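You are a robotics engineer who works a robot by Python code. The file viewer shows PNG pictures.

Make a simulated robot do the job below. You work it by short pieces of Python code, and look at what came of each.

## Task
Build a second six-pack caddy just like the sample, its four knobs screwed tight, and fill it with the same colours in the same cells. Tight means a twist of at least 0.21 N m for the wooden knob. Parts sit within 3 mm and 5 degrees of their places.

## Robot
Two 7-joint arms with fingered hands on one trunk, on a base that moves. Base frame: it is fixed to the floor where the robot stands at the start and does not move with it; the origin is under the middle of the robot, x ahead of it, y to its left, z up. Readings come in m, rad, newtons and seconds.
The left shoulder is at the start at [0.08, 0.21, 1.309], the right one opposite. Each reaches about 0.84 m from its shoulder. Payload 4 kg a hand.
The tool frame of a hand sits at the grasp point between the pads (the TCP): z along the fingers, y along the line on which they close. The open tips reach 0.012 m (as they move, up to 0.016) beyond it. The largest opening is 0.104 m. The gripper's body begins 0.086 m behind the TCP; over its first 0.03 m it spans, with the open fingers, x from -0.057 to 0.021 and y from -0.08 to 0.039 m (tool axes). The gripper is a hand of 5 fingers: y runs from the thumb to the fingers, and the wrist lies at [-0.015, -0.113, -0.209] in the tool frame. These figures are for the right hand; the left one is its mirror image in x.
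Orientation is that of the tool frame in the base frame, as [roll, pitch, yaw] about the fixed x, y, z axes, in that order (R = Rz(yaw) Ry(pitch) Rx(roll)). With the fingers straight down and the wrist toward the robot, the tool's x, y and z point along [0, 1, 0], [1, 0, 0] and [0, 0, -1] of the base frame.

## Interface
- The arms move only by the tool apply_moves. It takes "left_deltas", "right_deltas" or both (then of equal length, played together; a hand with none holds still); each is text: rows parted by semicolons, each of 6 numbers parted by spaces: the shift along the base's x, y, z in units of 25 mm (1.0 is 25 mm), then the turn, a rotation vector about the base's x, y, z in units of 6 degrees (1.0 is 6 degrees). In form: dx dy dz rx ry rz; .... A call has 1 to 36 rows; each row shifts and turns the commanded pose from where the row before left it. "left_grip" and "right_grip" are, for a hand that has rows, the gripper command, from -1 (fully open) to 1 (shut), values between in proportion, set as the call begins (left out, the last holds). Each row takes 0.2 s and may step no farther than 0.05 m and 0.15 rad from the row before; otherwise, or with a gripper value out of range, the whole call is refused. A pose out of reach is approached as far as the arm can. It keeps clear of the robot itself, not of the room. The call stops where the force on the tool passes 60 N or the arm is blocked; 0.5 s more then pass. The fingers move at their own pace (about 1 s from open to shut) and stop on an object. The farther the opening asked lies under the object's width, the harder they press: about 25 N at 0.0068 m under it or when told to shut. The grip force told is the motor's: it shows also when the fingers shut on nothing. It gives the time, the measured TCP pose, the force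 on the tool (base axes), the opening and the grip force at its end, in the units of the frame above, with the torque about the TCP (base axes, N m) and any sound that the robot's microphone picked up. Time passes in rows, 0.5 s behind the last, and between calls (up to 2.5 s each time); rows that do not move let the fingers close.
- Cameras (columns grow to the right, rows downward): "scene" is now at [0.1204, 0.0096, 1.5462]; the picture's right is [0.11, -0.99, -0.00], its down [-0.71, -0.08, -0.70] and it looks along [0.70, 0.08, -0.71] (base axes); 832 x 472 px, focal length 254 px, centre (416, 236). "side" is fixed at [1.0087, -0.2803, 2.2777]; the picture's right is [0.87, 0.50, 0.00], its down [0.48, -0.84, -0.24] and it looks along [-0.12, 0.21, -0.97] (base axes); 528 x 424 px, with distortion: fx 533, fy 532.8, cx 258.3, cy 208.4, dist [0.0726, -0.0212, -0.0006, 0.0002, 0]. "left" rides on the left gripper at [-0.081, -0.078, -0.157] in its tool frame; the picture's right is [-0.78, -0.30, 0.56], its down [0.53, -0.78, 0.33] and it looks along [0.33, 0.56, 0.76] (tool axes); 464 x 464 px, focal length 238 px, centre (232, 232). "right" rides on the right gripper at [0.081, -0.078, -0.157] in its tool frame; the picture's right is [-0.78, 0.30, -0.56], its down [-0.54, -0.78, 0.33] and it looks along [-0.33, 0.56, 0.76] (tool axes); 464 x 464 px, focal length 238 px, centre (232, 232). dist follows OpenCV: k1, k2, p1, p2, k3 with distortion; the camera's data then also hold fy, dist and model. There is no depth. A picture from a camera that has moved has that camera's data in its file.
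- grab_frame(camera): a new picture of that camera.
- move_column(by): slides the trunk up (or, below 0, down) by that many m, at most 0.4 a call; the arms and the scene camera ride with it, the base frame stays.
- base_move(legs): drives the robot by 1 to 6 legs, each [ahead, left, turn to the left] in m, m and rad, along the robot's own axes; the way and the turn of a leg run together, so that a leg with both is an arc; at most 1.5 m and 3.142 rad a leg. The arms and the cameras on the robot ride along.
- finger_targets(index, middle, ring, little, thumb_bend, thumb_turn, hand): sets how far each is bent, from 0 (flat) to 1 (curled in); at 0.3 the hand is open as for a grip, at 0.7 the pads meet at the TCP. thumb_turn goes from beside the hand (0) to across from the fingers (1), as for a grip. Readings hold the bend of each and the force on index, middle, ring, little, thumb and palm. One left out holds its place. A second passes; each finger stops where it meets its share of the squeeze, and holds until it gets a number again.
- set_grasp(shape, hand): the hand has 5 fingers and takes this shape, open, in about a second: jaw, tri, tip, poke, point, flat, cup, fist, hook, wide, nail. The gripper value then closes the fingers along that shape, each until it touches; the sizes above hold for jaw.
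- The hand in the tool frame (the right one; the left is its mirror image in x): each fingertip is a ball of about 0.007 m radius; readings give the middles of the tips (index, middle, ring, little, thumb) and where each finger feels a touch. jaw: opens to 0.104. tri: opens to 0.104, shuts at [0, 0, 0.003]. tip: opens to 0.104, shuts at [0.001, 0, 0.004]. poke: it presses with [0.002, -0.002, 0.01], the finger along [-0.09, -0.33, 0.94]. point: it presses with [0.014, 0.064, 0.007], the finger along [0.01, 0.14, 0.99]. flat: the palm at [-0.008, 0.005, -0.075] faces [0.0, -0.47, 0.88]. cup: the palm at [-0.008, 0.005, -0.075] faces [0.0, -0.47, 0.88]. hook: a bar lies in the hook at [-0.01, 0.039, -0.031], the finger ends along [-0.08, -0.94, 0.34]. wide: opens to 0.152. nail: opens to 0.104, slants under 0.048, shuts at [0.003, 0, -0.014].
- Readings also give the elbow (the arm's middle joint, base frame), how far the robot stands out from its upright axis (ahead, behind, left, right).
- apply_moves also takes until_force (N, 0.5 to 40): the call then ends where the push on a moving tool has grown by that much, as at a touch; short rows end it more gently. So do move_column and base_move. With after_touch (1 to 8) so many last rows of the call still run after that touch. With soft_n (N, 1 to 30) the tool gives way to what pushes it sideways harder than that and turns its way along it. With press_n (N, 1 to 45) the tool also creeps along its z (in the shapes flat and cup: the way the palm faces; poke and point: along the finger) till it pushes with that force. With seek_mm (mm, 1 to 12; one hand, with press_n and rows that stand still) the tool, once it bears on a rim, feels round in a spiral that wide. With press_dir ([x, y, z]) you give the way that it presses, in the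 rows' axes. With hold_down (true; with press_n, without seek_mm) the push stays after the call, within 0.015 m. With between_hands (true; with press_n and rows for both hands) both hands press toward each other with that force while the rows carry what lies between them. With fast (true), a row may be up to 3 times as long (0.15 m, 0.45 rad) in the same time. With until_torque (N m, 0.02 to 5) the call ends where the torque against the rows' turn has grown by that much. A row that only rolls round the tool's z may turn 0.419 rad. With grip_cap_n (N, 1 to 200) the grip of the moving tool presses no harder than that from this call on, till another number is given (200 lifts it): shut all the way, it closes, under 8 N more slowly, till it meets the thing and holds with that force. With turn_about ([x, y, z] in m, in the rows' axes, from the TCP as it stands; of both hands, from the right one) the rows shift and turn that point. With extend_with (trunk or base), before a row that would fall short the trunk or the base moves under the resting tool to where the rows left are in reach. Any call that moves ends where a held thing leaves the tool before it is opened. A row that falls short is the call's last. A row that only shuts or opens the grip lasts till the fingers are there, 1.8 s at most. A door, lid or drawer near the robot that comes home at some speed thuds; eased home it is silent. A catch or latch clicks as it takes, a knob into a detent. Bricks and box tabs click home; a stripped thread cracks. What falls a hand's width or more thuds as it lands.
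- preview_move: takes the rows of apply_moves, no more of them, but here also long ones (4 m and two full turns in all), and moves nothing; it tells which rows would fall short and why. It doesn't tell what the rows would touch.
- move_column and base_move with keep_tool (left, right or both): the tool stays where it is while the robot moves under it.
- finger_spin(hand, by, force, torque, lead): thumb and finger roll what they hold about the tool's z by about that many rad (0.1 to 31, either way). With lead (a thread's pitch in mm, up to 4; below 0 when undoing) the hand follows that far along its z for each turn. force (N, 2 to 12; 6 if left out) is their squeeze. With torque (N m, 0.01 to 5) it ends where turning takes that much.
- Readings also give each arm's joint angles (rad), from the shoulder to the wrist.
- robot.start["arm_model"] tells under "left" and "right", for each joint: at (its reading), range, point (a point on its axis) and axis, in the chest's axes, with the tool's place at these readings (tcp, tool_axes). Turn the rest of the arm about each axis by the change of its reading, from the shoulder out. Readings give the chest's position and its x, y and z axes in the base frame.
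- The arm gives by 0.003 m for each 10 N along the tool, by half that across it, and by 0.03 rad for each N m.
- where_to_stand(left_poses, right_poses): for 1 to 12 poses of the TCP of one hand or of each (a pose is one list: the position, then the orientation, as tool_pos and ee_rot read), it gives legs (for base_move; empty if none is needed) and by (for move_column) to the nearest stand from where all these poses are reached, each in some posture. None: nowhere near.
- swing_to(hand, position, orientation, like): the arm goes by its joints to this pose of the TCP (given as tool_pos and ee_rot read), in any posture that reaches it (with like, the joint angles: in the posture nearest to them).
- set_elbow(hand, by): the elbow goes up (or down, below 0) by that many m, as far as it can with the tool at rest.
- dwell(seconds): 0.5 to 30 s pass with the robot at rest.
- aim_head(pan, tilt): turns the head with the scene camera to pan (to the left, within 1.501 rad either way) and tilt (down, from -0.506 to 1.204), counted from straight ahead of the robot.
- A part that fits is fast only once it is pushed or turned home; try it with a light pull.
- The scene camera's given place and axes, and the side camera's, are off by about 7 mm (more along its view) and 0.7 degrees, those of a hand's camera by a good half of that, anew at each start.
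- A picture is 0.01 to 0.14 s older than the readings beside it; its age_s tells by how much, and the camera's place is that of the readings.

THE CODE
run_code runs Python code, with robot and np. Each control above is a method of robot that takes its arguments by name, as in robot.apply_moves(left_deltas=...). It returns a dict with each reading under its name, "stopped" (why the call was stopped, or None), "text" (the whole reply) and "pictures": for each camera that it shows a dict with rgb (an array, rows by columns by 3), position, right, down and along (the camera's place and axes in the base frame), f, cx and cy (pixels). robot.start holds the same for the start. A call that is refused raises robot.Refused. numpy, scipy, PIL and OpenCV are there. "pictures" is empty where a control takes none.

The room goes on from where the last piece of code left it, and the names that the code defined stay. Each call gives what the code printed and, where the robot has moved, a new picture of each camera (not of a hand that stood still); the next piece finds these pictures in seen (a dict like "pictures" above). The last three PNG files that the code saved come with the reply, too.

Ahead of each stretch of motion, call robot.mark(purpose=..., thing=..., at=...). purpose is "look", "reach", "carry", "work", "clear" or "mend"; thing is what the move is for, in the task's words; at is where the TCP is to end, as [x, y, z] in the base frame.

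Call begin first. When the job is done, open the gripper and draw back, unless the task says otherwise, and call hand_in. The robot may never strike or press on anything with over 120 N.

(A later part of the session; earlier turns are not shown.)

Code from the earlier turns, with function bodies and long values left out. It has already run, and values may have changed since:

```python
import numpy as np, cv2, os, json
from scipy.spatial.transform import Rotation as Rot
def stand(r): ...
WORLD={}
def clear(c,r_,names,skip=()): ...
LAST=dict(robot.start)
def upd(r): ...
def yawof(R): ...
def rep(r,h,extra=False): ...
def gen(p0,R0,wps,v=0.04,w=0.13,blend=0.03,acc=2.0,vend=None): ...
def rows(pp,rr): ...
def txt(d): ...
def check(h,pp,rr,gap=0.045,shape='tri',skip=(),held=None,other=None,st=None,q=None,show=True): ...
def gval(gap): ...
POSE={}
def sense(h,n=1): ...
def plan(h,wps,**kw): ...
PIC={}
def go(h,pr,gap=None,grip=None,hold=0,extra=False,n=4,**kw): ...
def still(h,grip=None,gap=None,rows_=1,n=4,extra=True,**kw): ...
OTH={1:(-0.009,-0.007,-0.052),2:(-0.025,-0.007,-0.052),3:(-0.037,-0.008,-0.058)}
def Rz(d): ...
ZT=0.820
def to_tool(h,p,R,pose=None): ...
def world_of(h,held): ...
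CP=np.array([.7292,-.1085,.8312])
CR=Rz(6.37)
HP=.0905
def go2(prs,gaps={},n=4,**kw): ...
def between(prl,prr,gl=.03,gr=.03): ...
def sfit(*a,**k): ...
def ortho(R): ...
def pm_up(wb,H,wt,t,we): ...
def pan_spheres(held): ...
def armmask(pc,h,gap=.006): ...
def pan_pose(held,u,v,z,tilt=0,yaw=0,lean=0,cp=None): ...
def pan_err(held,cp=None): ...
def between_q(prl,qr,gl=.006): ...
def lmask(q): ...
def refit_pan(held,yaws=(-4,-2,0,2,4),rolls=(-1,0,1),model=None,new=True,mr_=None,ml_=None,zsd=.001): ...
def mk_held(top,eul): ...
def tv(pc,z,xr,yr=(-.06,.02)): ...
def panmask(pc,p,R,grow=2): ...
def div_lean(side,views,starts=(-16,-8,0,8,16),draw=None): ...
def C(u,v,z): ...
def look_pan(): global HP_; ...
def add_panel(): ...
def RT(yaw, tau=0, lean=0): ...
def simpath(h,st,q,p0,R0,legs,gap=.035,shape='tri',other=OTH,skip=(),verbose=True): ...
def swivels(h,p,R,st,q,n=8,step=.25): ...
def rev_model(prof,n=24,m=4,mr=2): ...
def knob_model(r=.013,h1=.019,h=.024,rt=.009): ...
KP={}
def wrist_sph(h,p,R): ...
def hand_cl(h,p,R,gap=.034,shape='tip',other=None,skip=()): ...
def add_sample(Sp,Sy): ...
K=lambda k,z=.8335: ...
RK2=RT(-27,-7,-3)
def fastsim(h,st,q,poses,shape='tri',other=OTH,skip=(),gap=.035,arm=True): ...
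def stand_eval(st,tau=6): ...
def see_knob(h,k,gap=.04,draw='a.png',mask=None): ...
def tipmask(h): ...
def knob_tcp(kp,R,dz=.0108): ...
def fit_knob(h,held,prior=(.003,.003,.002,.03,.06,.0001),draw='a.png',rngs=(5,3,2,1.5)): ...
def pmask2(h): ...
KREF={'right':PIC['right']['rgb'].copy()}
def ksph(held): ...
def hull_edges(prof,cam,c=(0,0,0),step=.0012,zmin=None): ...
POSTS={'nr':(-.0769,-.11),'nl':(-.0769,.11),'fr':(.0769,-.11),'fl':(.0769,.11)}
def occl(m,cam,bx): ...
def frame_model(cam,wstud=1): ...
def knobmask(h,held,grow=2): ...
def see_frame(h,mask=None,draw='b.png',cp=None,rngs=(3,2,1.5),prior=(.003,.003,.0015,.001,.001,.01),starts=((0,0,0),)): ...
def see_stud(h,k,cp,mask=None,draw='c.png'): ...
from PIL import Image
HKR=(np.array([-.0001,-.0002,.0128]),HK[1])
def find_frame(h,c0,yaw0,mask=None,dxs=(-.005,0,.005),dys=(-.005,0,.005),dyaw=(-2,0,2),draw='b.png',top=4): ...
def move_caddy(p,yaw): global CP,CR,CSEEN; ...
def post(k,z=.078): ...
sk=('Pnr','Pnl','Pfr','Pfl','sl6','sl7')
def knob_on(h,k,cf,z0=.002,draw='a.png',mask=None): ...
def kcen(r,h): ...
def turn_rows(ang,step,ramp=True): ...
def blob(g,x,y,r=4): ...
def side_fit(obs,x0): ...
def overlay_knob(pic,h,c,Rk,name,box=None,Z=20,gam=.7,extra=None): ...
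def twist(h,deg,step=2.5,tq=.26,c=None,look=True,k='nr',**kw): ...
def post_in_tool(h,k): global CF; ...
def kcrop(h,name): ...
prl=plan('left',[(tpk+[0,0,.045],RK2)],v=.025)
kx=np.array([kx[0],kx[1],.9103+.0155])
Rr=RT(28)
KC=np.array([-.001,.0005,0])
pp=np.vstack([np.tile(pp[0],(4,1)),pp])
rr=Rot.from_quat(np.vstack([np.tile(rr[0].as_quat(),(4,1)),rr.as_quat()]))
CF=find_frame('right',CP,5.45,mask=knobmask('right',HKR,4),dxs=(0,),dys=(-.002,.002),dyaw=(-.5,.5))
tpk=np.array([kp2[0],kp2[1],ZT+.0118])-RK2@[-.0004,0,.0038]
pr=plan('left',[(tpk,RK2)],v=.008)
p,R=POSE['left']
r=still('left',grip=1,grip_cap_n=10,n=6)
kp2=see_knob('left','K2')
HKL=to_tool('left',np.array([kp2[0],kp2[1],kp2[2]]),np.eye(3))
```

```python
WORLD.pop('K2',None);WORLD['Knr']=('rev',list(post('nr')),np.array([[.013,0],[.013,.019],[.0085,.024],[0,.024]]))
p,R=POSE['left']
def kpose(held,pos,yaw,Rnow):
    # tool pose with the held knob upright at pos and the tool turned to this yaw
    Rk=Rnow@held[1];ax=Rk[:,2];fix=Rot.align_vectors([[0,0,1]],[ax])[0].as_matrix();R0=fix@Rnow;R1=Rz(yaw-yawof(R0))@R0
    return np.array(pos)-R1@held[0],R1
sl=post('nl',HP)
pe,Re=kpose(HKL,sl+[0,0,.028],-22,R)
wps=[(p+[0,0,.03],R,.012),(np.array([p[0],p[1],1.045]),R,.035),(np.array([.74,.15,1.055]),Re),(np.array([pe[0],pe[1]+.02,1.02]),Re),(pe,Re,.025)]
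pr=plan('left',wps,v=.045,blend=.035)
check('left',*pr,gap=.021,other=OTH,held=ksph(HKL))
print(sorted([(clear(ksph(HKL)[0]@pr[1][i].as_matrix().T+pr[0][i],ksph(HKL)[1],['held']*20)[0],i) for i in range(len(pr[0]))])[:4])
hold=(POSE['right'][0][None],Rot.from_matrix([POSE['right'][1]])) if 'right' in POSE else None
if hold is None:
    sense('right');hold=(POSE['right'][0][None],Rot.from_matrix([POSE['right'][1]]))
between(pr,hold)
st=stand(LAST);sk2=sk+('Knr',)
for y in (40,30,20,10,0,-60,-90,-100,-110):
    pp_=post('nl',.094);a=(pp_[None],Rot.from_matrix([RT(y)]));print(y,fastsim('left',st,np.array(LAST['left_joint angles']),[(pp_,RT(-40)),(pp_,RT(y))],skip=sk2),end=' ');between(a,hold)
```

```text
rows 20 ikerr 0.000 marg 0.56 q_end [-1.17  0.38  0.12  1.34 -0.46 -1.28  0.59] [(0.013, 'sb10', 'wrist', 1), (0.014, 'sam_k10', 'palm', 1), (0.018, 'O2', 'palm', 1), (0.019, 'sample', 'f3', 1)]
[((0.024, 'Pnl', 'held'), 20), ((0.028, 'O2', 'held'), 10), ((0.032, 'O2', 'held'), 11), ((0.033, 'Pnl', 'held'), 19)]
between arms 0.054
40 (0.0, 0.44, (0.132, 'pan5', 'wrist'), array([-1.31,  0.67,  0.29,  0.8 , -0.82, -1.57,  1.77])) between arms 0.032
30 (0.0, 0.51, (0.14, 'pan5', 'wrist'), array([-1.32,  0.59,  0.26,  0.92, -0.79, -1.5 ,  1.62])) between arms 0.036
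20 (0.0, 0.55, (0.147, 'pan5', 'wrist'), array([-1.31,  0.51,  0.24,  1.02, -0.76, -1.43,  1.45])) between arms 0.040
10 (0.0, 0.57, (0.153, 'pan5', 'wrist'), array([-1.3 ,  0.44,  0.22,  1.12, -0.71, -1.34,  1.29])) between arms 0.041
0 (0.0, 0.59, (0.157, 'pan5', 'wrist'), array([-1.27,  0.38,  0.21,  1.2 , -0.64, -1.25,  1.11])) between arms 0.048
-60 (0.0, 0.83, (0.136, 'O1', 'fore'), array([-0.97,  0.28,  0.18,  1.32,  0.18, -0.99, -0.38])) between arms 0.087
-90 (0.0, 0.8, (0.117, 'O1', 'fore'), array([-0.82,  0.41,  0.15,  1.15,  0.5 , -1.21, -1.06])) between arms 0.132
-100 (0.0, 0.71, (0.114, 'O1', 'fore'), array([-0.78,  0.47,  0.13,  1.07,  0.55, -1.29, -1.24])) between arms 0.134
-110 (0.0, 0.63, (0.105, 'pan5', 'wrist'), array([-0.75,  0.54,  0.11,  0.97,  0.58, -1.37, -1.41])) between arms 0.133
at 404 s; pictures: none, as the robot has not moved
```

```python
robot.mark(purpose='carry',thing='wooden knob',at=[float(x) for x in pe-[0,0,.036]])
r=go('left',pr,extra=True,n=6)
print(kcen(r,'left'))
HKL2=fit_knob('left',HKL,prior=(.003,.003,.001,.04,.04,.0001))
CF=find_frame('left',CP,5.12,mask=knobmask('left',HKL,3),dxs=(0,),dys=(-.002,.002),dyaw=(-.5,.5))
d=see_stud('left','nl',CF,knobmask('left',HKL,1)|tipmask('left'))
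kb,kR=world_of('left',HKL);s=CF[0]+CF[1]@[*POSTS['nl'],HP];print('knob bottom - stud top mm',np.round((kb-s)*1e3,2),kR[:,2],HKL[0],HKL[1][:,2])
```

```text
t 409.2 stop None left [ 0.6463 -0.0296  0.9648] yaw -22.05 z [-0.0007  0.1285 -0.9917] F [0.2, 0.7, -0.2] T [0.0, -0.04, 0.02] gap 0.0201 gf 10.4
  q [-1.161, 0.372, 0.115, 1.361, -0.464, -1.292, 0.579] elbow [0.3816, 0.2439, 1.1113] chest [0.2776, 0.11, 1.3998] ff [4.5, 5.2, 0.1, 0.1, 8.6, 0.1] tips [[-0.0091, 0.0172, 0.004], [0.008, 0.0155, 0.0038], [0.0251, -0.0041, -0.065], [0.0372, -0.0063, -0.0696], [-0.0005, -0.0183, 0.0027]]
  cam-pose [ 0.6452 -0.0299  0.9653] yaw -21.90 err mm [0.1 2.9 0.4] rot [0.0022 0.001  0.0017]
(array([-0.0022,  0.0001,  0.    ]), np.float64(0.01846330776439335))
fit n 39 med 0.16 d [ 0.0007 -0.0003 -0.      0.013   0.0062  0.    ] sd [0.0005 0.0003 0.0007 0.0271 0.03   0.0001]
held knob bottom [-0.0023  0.0007  0.0139] axis [ 0.1076 -0.038  -0.9935]
    125 [ 0.7291 -0.1366  0.8331] [-0.01   -0.0482  5.6041]
    122 [ 0.7289 -0.1365  0.8335] [ 0.0064 -0.0237  5.7228]
    122 [ 0.729  -0.1365  0.8335] [ 0.0055 -0.0253  5.7134]
    122 [ 0.729  -0.1365  0.8335] [ 0.0069 -0.0257  5.7244]
frame [ 0.729  -0.1365  0.8335] [ 0.0079 -0.0894  5.6986] scores [121]
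stud nl [ 0.6418 -0.0344] off the frame fit mm [0.24 0.27 0.  ]
knob bottom - stud top mm [ 2.84  4.39 27.38] [ 0.001  -0.0022  1.    ] [-0.0024  0.      0.0139] [ 0.1163 -0.0495 -0.992 ]
at 409 s; pictures: scene, left, side, a.png, b.png, c.png
```

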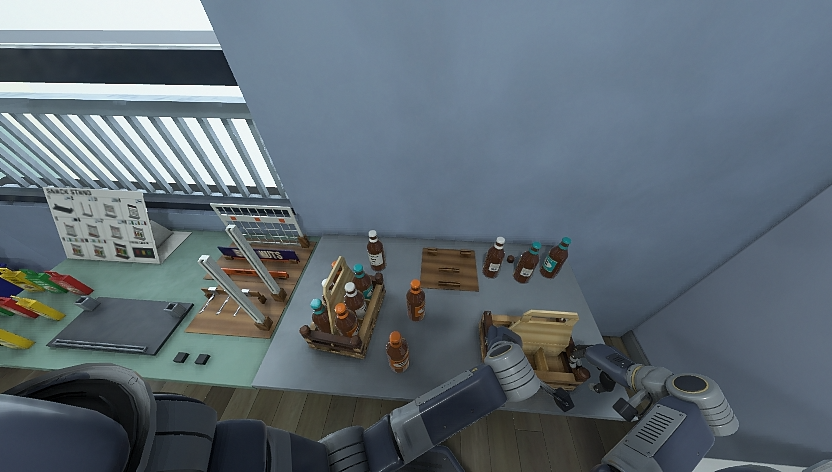

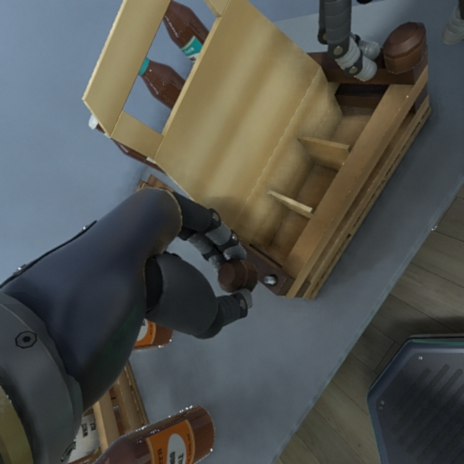

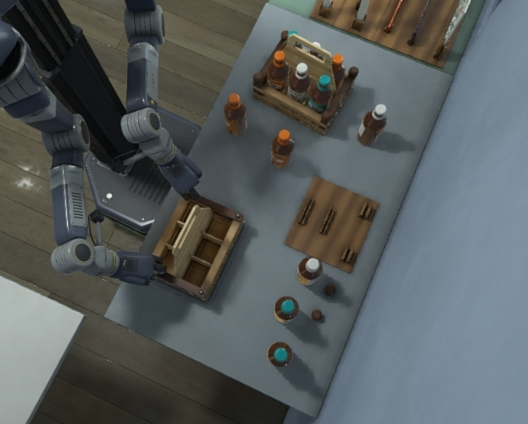

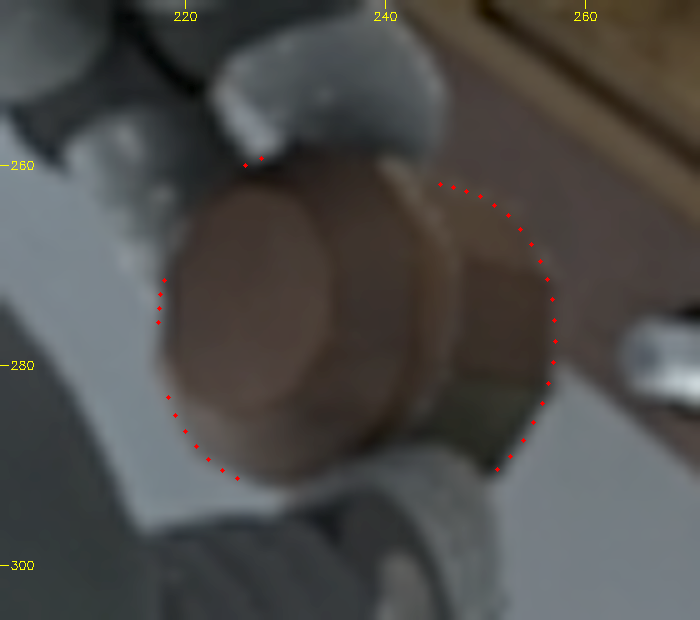

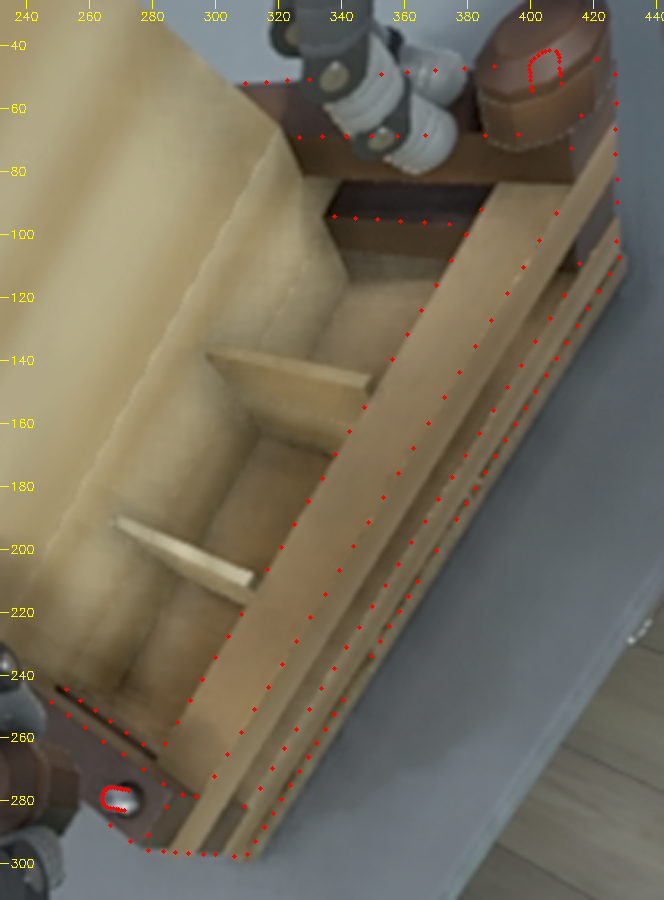

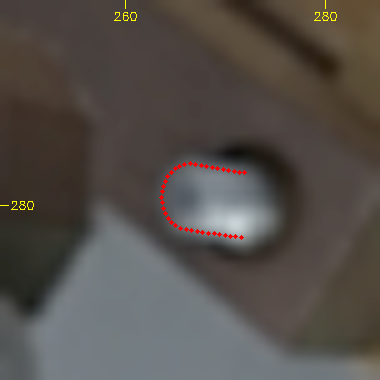

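```python
HKL=(np.array([-.0023,.0006,.0139]),HKL[1])
def over(h,held,k,dz,d=np.zeros(3)):
    kb,kR=world_of(h,held);s=CF[0]+CF[1]@(np.array([*POSTS[k],HP])+d);return s+[0,0,dz]-kb
def seat_err(h,held,k,d=np.zeros(3),draw='b.png'):
    global CF
    CF=see_frame(h,mask=knobmask(h,held,3),cp=CF,draw=draw);e=-over(h,held,k,0,d);print('knob bottom - stud top mm',np.round(e*1e3,2));return e
dnl=d.copy()
p,R=POSE['left'];mv=over('left',HKL,'nl',.003,dnl)
r=go('left',gen(p,R,[(p+mv+[0,0,.008],R),(p+mv,R)],v=.008,blend=.005),until_force=5)
e=seat_err('left',HKL,'nl',dnl)
```

```text
t 410.9 stop None left [ 0.6448 -0.0339  0.9412] yaw -21.98 z [-0.004   0.1287 -0.9917] F [1.0, -0.8, 0.4] T [0.04, -0.02, 0.03] gap 0.0191 gf 10.2
  cam-pose [ 0.6442 -0.0343  0.9409] yaw -21.94 err mm [ 2.2 -0.4 -0.1] rot [ 0.0009 -0.0014 -0.0007]
frame [ 0.731  -0.1363  0.8324] [-0.0005 -0.1508  5.6493] scores [94]
knob bottom - stud top mm [ 0.21 -0.76  4.14]
at 411 s; pictures: scene, left, side, b.png
```

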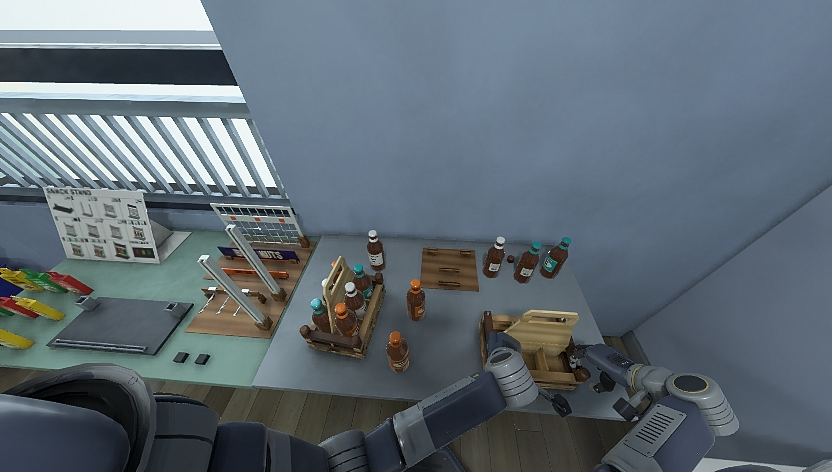

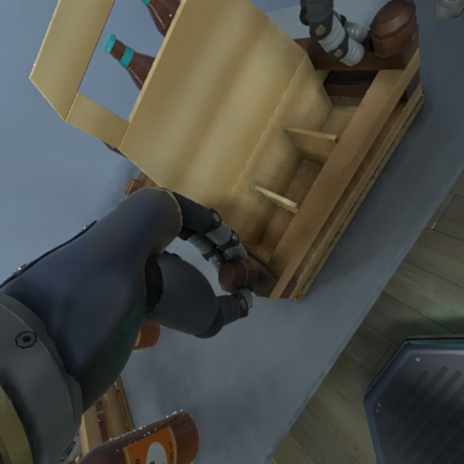

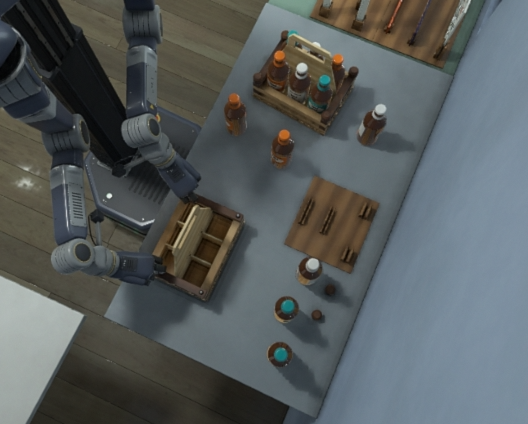

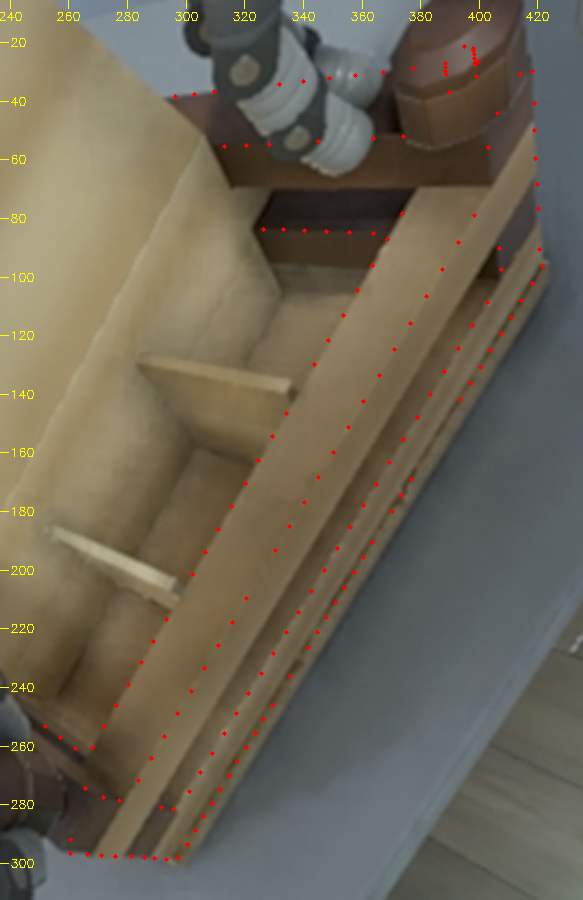

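```python
p,R=POSE['left']
pr=gen(p,R,[(p+[-.0002,.0006,-.002],R),(p+[-.0002,.0006,-.0145],R)],v=.0015,blend=.001,acc=1)
r=go('left',pr,until_force=3,extra=True)
e=seat_err('left',HKL,'nl',dnl);print(kcen(r,'left'))
PIC['right']=sense('right',6);Image.fromarray(np.asarray(PIC['right']['rgb']).astype(np.uint8)[0:110,0:130]).resize((910,770),Image.LANCZOS).save('a.png')
```

```text
t 413.4 stop None left [ 0.6421 -0.0322  0.9281] yaw -22.12 z [-0.0004  0.1263 -0.992 ] F [0.2, 1.4, 2.9] T [0.0, -0.09, -0.03] gap 0.0184 gf 10.6
  q [-1.201, 0.356, 0.157, 1.26, -0.497, -1.182, 0.639] elbow [0.375, 0.2454, 1.1155] chest [0.2774, 0.1104, 1.3996] ff [5.4, 4.5, 0.0, 0.0, 9.2, 0.0] tips [[-0.0091, 0.0172, 0.004], [0.008, 0.0155, 0.0038], [0.0251, -0.0041, -0.065], [0.0372, -0.0063, -0.0696], [-0.0005, -0.0183, 0.0027]]
  cam-pose [ 0.6431 -0.0335  0.9285] yaw -22.00 err mm [-0.9  0.2  2.1] rot [-0.0039 -0.0035 -0.001 ]
frame [ 0.7301 -0.1365  0.8325] [-0.0233 -0.263   5.6611] scores [85]
knob bottom - stud top mm [ 0.3   0.24 -8.19]
(array([-0.0022,  0.0001,  0.    ]), np.float64(0.01846330776439335))
at 413 s; pictures: scene, left, side, b.png, a.png
```

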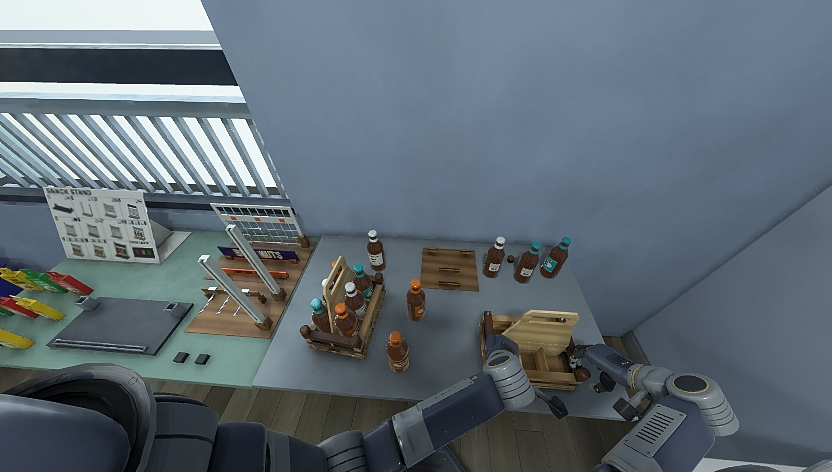

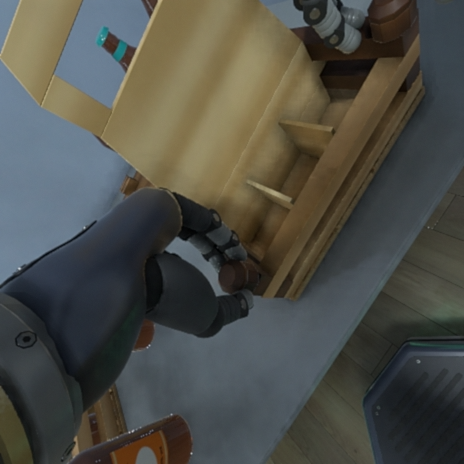

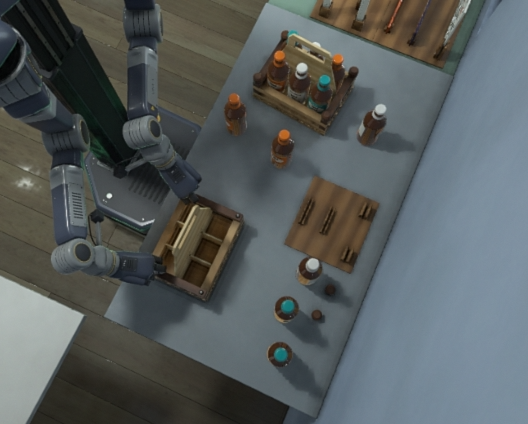

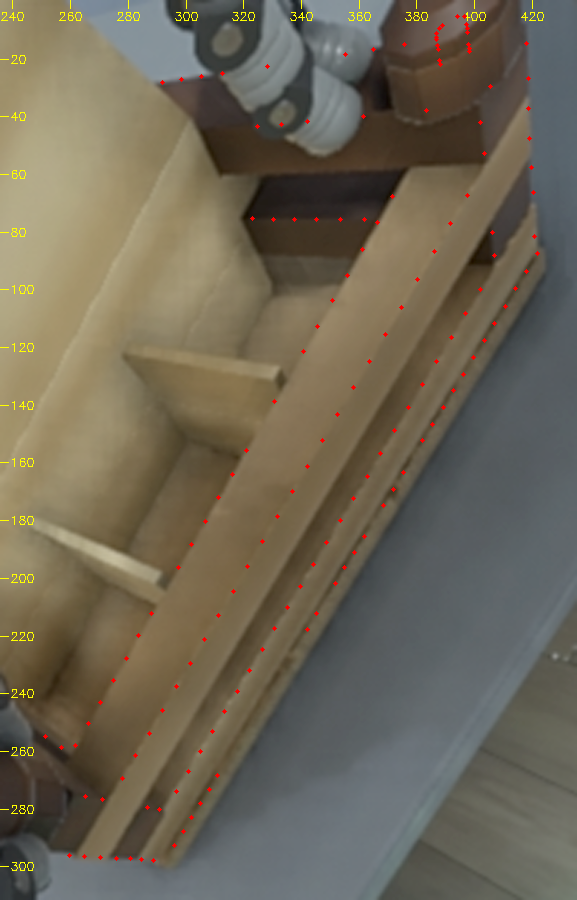

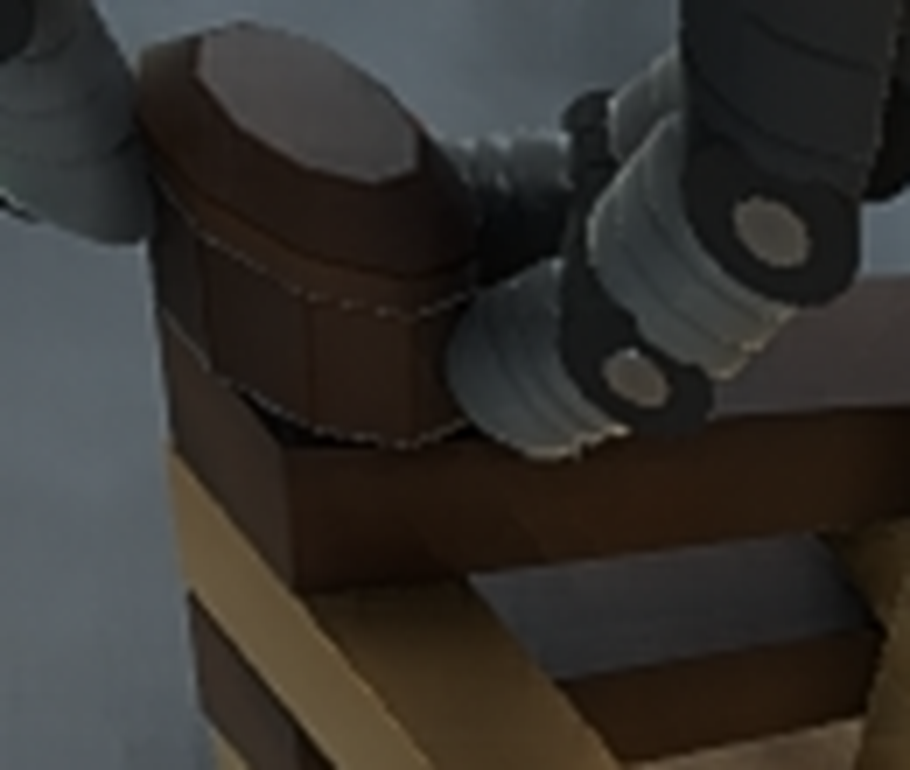

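```python
robot.mark(purpose='work',thing='wooden knob',at=[float(x) for x in POSE['left'][0]-[0,0,.0045]])
r=still('right',grip=1,grip_cap_n=200);print(kcen(r,'right'))
PIC['left']=sense('left',4);kb,kR=world_of('left',HKL);ta=kb-POSE['left'][0];ta[2]=0;print(ta)
d=turn_rows(np.radians(-98),.14);d[:,2]=d[:,5]/d[:,5].sum()*(-.0005/.025)
r=upd(robot.apply_moves(left_deltas=txt(d),until_torque=.08,turn_about=[float(x) for x in ta]))
POSE.clear();PIC['left']=sense('left',4);PIC['right']=sense('right',6);rep(r,'left',True);rep(r,'right',True);print(POSE['left'][0],kcen(r,'left'),kcen(r,'right'))
Image.fromarray(np.asarray(PIC['right']['rgb']).astype(np.uint8)[0:110,0:130]).resize((910,770),Image.LANCZOS).save('a.png')
```

```text
t 414.6 stop None right [ 0.6637 -0.2533  0.9244] yaw 27.28 z [-0.0023 -0.0034 -1.    ] F [0.3, 2.2, 0.0] T [0.04, -0.06, 0.05] gap 0.0183 gf 24.9
  q [0.651, 0.066, 0.281, 1.56, 0.607, -1.473, -1.358] elbow [0.3708, -0.087, 1.0971] chest [0.279, 0.1108, 1.3995] ff [11.1, 10.3, 0.0, 0.0, 19.6, 0.0] tips [[0.0093, 0.0155, 0.0048], [-0.0097, 0.0171, 0.0039], [-0.0252, -0.0077, -0.0583], [-0.0375, -0.0078, -0.064], [0.0002, -0.0178, 0.0031]]
  cam-pose [ 0.6632 -0.2528  0.9254] yaw 27.20
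(array([-0.0015,  0.0006,  0.    ]), np.float64(0.018445651419571357))
[-0.0003 -0.0006  0.    ]
t 417.9 stop None left [ 0.6422 -0.0341  0.9287] yaw -120.05 z [ 0.1262 -0.0211 -0.9918] F [0.5, -3.2, 2.0] T [-0.11, 0.06, 0.0] gap 0.0189 gf 10.0
  q [-0.742, 0.522, 0.031, 1.03, 0.576, -1.389, -1.553] elbow [0.4445, 0.241, 1.1284] chest [0.2786, 0.1091, 1.3993] ff [5.8, 6.9, 0.0, 0.0, 8.6, 0.0] tips [[-0.0078, 0.0173, 0.004], [0.0082, 0.015, 0.004], [0.0251, -0.0041, -0.065], [0.0372, -0.0063, -0.0696], [0.0016, -0.018, 0.0032]]
t 417.9 stop None right [ 0.6633 -0.2534  0.9244] yaw 27.40 z [-0.0005 -0.0025 -1.    ] F [0.4, 3.1, -0.1] T [0.06, -0.09, 0.07] gap 0.0154 gf 24.9
  q [0.653, 0.065, 0.281, 1.564, 0.611, -1.477, -1.36] elbow [0.3723, -0.0882, 1.1012] chest [0.2786, 0.1091, 1.3993] ff [14.2, 13.1, 0.0, 0.1, 23.2, 0.0] tips [[0.0093, 0.0155, 0.0048], [-0.0097, 0.0171, 0.0039], [-0.0249, -0.0038, -0.0659], [-0.0373, -0.0057, -0.0705], [-0.0022, -0.016, 0.0033]]
[ 0.6422 -0.0352  0.9286] (array([-0.0021, -0.0001,  0.    ]), np.float64(0.018292345287414646)) (array([-0.0014,  0.0016,  0.    ]), np.float64(0.017588259306673508))
at 418 s; pictures: scene, right, left, side, a.png
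```

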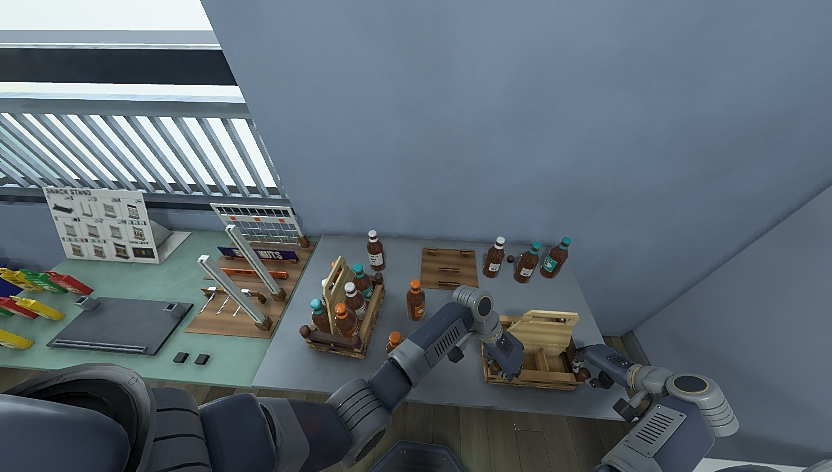

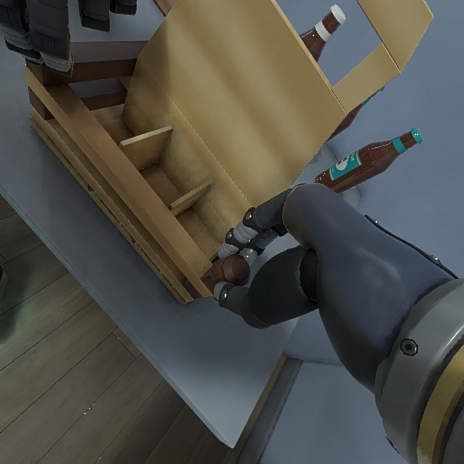

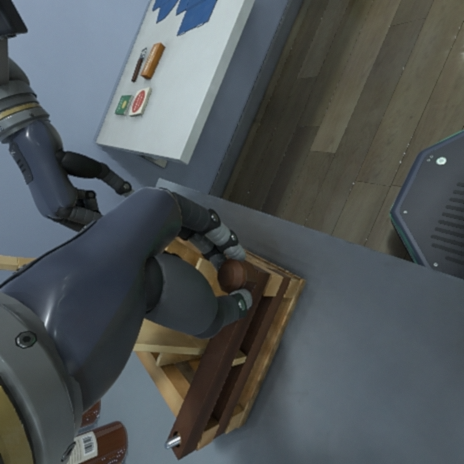

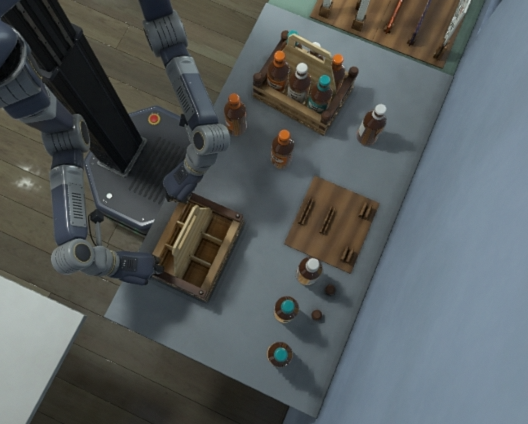

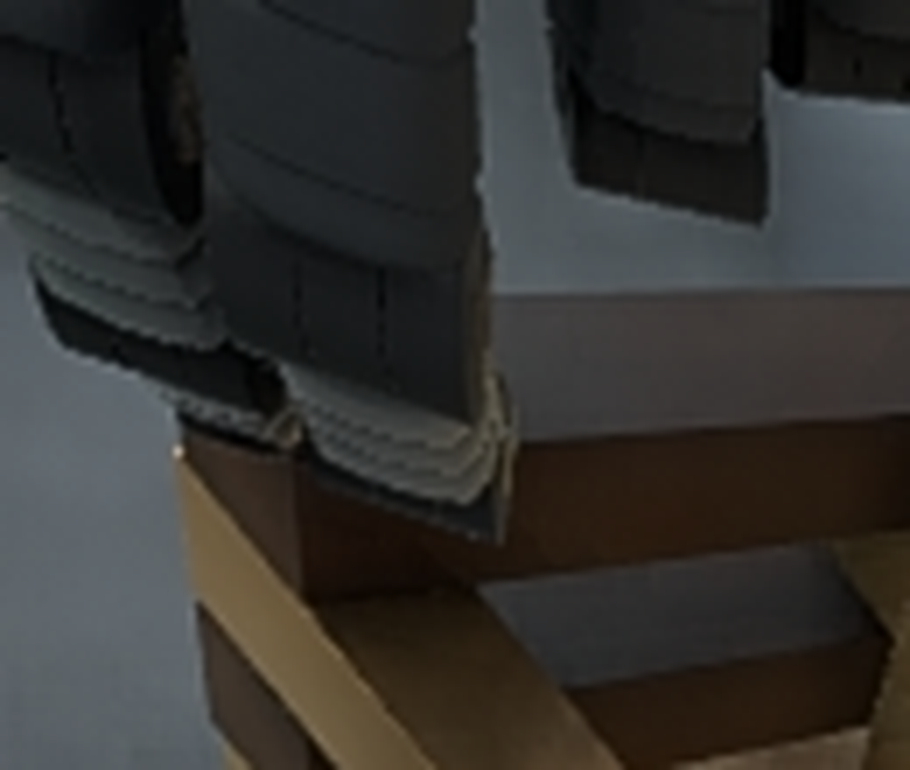

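```python
TURNED={'nl':98}
def kworld(h):
    if h not in POSE: sense(h)
    p,R=POSE[h];c=kcen(LAST,h)[0];return p+R@[c[0],c[1],.004]
KCI={'left':np.array([-.0008,0,0]),'right':np.array([-.0008,.0005,0])}
def back(h,yaw,z,gap=.042,step=.22,c=None,verbose=True,skip=None):
    c=kworld(h) if c is None else c;p,R=POSE[h];R1=RT(yaw);tp=np.array([c[0],c[1],z])-R1@KCI[h]
    tilt=np.arccos(-R[2,2])
    if tilt>.02:
        d=rows(*gen(p,R,[(tp,R1)],v=.01,w=.145,acc=1))
    else:
        ang=np.radians((yaw-yawof(R))%360);n=int(np.ceil((ang-.2)/step));d=np.zeros((n+2,6));d[1:-1,5]=(ang-.2)/n/np.radians(6);d[[0,-1],5]=.1/np.radians(6)
        d[-1,:3]=(tp-p)/.025;Rm=Rz(np.degrees(ang-.1))@R;d[-1,3:]=Rot.from_matrix(R1@Rm.T).as_rotvec()/np.radians(6)
    d=np.vstack([np.zeros((2,6)),d])
    r=upd(robot.apply_moves(**{h+'_deltas':txt(d),h+'_grip':gval(gap)}));POSE.clear();PIC[h]=sense(h,4)
    if verbose: print('back t',r['t'],r['stopped'],POSE[h][0],'err mm',np.round((POSE[h][0]-tp)*1e3,1),'yaw %.1f'%yawof(POSE[h][1]),'F',r[h+'_ft_force'],'ff',r[h+'_finger forces'])
    return r
def shut(h,cap=200):
    r=upd(robot.apply_moves(**{h+'_deltas':txt(np.zeros((1,6))),h+'_grip':1},grip_cap_n=cap));POSE.clear();sense(h);c,rad=kcen(r,h)
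    print('shut t',r['t'],r['stopped'],'cen mm',np.round(c[:2]*1e3,1),'rad %.4f'%rad,'ff',r[h+'_finger forces'],'F',r[h+'_ft_force'],'Tz',r[h+'_torque'][2]);return r,c,rad
def stroke(h,k,deg,tq=.1,step=.19,dz=0):
    c=kcen(LAST,h)[0];ta=POSE[h][1]@c;y0=yawof(POSE[h][1]);d=turn_rows(np.radians(-deg),step)
    r=upd(robot.apply_moves(**{h+'_deltas':txt(d)},until_torque=tq,turn_about=[float(x) for x in ta]));POSE.clear();PIC[h]=sense(h,2);c,rad=kcen(r,h)
    dy=(y0-yawof(POSE[h][1]))%360;TURNED[k]=TURNED.get(k,0)+dy
    print('turn t',r['t'],r['stopped'],'by %.0f total %.0f'%(dy,TURNED[k]),'cen mm',np.round(c[:2]*1e3,1),'rad %.4f'%rad,'ff',r[h+'_finger forces'],'F',r[h+'_ft_force'],'T',r[h+'_torque'],'knob',kworld(h)[:2]);return r,c,rad
def zk(k): return .9103+max(0,.0043-TURNED[k]/1100*.0043)+.0150
r=back('left',22,zk('nl'))
PIC['right']=sense('right',6);Image.fromarray(np.asarray(PIC['right']['rgb']).astype(np.uint8)[0:110,0:130]).resize((910,770),Image.LANCZOS).save('a.png')
r,c,rad=shut('left')
if np.abs(c[:2]).max()<.004 and .0165<rad<.020:
    r,c,rad=stroke('left','nl',144)
print(kcen(r,'right'),r['right_ft_force'])
```

```text
back t 424.3 None [ 0.6396 -0.032   0.9266] err mm [-1.   1.4 -2.6] yaw 22.3 F [0.4, -0.1, 0.7] ff [0.0, 0.0, 0.0, 0.1, 0.1, 0.0]
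shut t 425.8 None cen mm [-3.   0.3] rad 0.0178 ff [9.0, 6.3, 0.0, 0.0, 14.5, 0.0] F [-0.4, 1.8, -0.1] Tz 0.0
turn t 429.1 None by 144 total 242 cen mm [-6.4  3. ] rad 0.0172 ff [20.5, 12.7, 0.0, 0.0, 20.4, 0.0] F [2.1, -3.3, 0.2] T [-0.04, 0.03, 0.05] knob [ 0.6388 -0.0383]
(array([-0.0023, -0.0001,  0.    ]), np.float64(0.01756470144947212)) [-1.5, 2.3, 0.4]
at 429 s; pictures: scene, left, side, a.png
```

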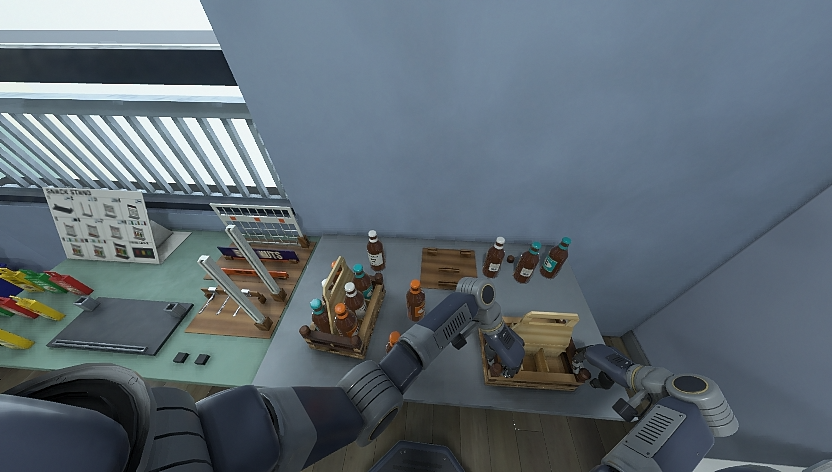

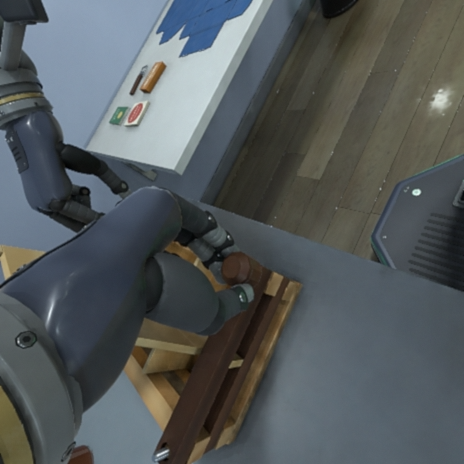

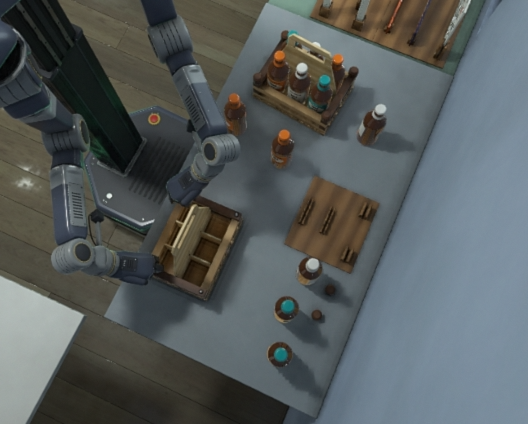

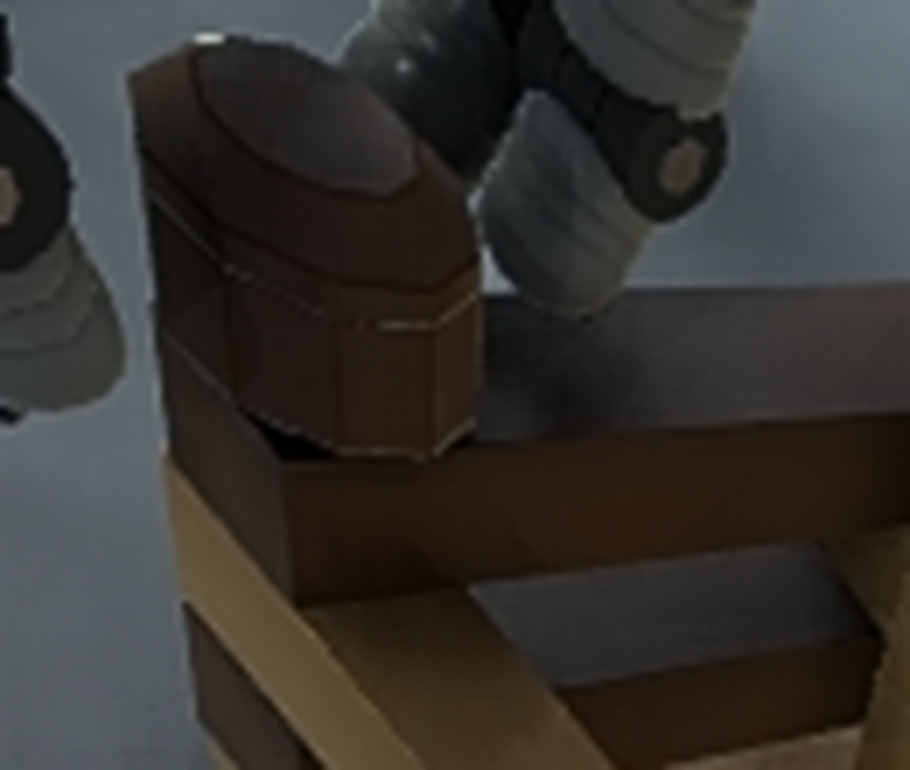

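```python
BIAS={'left':np.array([.0015,0,0]),'right':np.zeros(3)};AIM={'left':np.array([-.0004,0,0]),'right':np.array([0,.0005,0])}
ZB_={'left':.002,'right':0.}
def cycle(h,k,y0,deg,cap=12,tq=.07,step=.19):
    KCI[h]=AIM[h]+BIAS[h];z=zk(k)
    r=back(h,y0,z+ZB_[h]);ZB_[h]=float(np.clip(ZB_[h]+.6*(z-POSE[h][0][2]),-.003,.003))
    if r['stopped']: return False
    r,c,rad=shut(h,cap);BIAS[h]=np.clip(BIAS[h]+.7*(AIM[h]-c),-.004,.004)
    if r['stopped'] or abs(c[0]-AIM[h][0])>.0035 or abs(c[1])>.005 or not .0165<rad<.0205: print('off centre');return False
    r,c,rad=stroke(h,k,deg,tq=tq,step=step)
    return (not r['stopped']) and abs(c[0])<.007
for i in range(2):
    ok=cycle('left','nl',22,144);print('   right',np.round(kcen(LAST,'right')[0]*1e3,1),LAST['right_ft_force'],BIAS['left'])
    if not ok: break
```

```text
back t 433.4 None [ 0.638  -0.0366  0.9305] err mm [-1.2  2.7 -0.2] yaw 22.5 F [-0.9, 0.1, 0.4] ff [0.0, 0.0, 0.0, 0.1, 0.0, 0.1]
shut t 434.7 None cen mm [ 0.3 -1.1] rad 0.0188 ff [4.5, 3.0, 0.1, 0.0, 7.5, 0.0] F [0.2, -0.2, -0.1] Tz -0.03
turn t 438.0 None by 144 total 386 cen mm [ 0.5 -1.4] rad 0.0185 ff [5.6, 3.8, 0.0, 0.0, 8.7, 0.1] F [1.0, -0.7, 0.5] T [-0.01, 0.04, 0.0] knob [ 0.6382 -0.0379]
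   right [-2.   0.8  0. ] [-1.5, 0.4, 0.2] [0.001  0.0008 0.    ]
back t 442.6 None [ 0.6371 -0.0381  0.9293] err mm [-0.6  0.7  0.3] yaw 22.1 F [-0.7, 0.0, -0.7] ff [0.0, 0.1, 0.0, 0.0, 0.0, 0.0]
shut t 443.9 None cen mm [ 0.3 -0.2] rad 0.0190 ff [2.1, 3.0, 0.1, 0.0, 6.2, 0.1] F [-0.8, -0.6, 0.3] Tz -0.02
turn t 447.9 None by 144 total 530 cen mm [ 1.1 -0.2] rad 0.0189 ff [6.2, 7.2, 0.0, 0.1, 12.4, 0.1] F [0.6, -0.5, 0.5] T [0.03, -0.01, 0.02] knob [ 0.6362 -0.0376]
   right [-2.2  0.6  0. ] [0.0, -1.3, -1.2] [0.0005 0.001  0.    ]
at 448 s; pictures: scene, left, side
```

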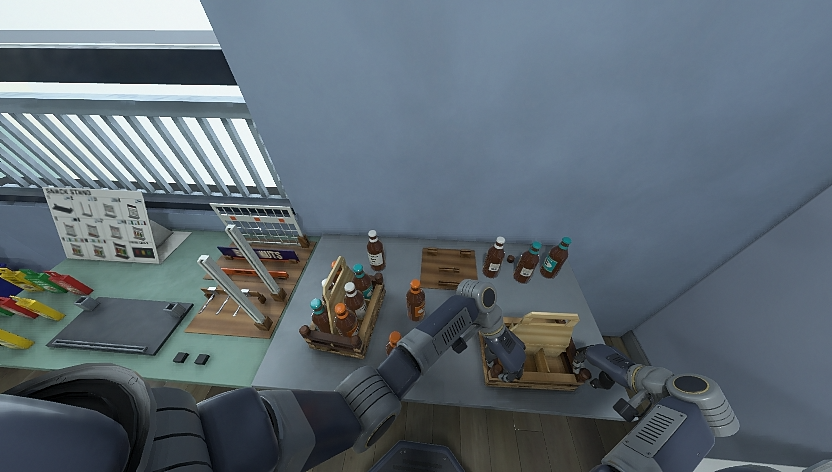

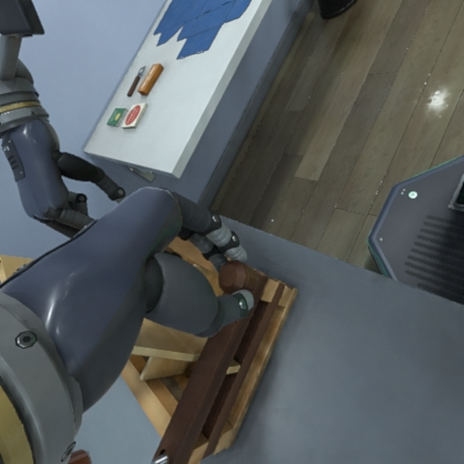

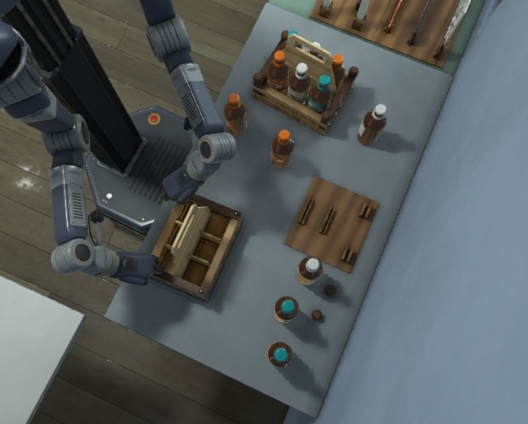

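```python
for i in range(3):
    ok=cycle('left','nl',22,144);print('   right',np.round(kcen(LAST,'right')[0]*1e3,1),LAST['right_ft_force'],BIAS['left'])
    if not ok: break
PIC['right']=sense('right',6);Image.fromarray(np.asarray(PIC['right']['rgb']).astype(np.uint8)[0:110,0:130]).resize((910,770),Image.LANCZOS).save('a.png')
```

```text
back t 453.0 None [ 0.6373 -0.0396  0.9265] err mm [ 2.  -1.6 -1.2] yaw 21.7 F [-0.7, 0.1, -0.1] ff [0.0, 0.0, 0.0, 0.0, 0.1, 0.1]
shut t 454.7 None cen mm [ 2.2 -2.2] rad 0.0184 ff [6.2, 5.6, 0.0, 0.1, 10.6, 0.0] F [1.4, -0.6, -0.5] Tz -0.02
turn t 458.1 None by 144 total 674 cen mm [ 0.4 -0.8] rad 0.0179 ff [5.6, 6.5, 0.1, 0.1, 10.8, 0.0] F [-0.2, -2.1, -0.4] T [-0.01, 0.05, 0.04] knob [ 0.6319 -0.0378]
   right [-3.3  0.8  0. ] [0.3, -0.4, 0.1] [-0.0013  0.0025  0.    ]
back t 462.5 None [ 0.6267 -0.0359  0.9304] err mm [-2.2  1.2  2.6] yaw 22.0 F [-0.5, -0.4, -0.2] ff [0.1, 0.0, 0.0, 0.0, 0.0, 0.1]
shut t 464.4 None cen mm [-2.5  3.7] rad 0.0182 ff [7.2, 4.6, 0.0, 0.1, 9.7, 0.0] F [0.5, 0.4, 0.0] Tz 0.05
turn t 467.9 None by 144 total 818 cen mm [-1.9  3.8] rad 0.0183 ff [7.3, 6.5, 0.1, 0.1, 10.7, 0.1] F [0.8, -1.3, 0.6] T [0.01, 0.01, 0.07] knob [ 0.6325 -0.0392]
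   right [-4.7  0.4  0. ] [-1.2, 2.2, 0.3] [ 0.0002 -0.      0.    ]
back t 472.1 None [ 0.6332 -0.0379  0.9272] err mm [0.8 1.  2. ] yaw 22.0 F [-1.1, 0.5, 0.4] ff [0.0, 0.0, 0.1, 0.1, 0.1, 0.0]
shut t 473.4 None cen mm [-3.3 -1.2] rad 0.0198 ff [2.4, 1.8, 0.1, 0.0, 4.2, 0.0] F [0.0, 0.0, 0.0] Tz 0.01
turn t 476.9 None by 144 total 962 cen mm [-1.9 -1.1] rad 0.0186 ff [5.7, 3.9, 0.1, 0.0, 11.1, 0.1] F [0.0, 3.7, 0.6] T [0.0, 0.03, 0.04] knob [ 0.6347 -0.0414]
   right [-5.9  0.   0. ] [0.9, -3.7, 0.0] [0.0022 0.0008 0.    ]
at 477 s; pictures: scene, left, side, a.png
```

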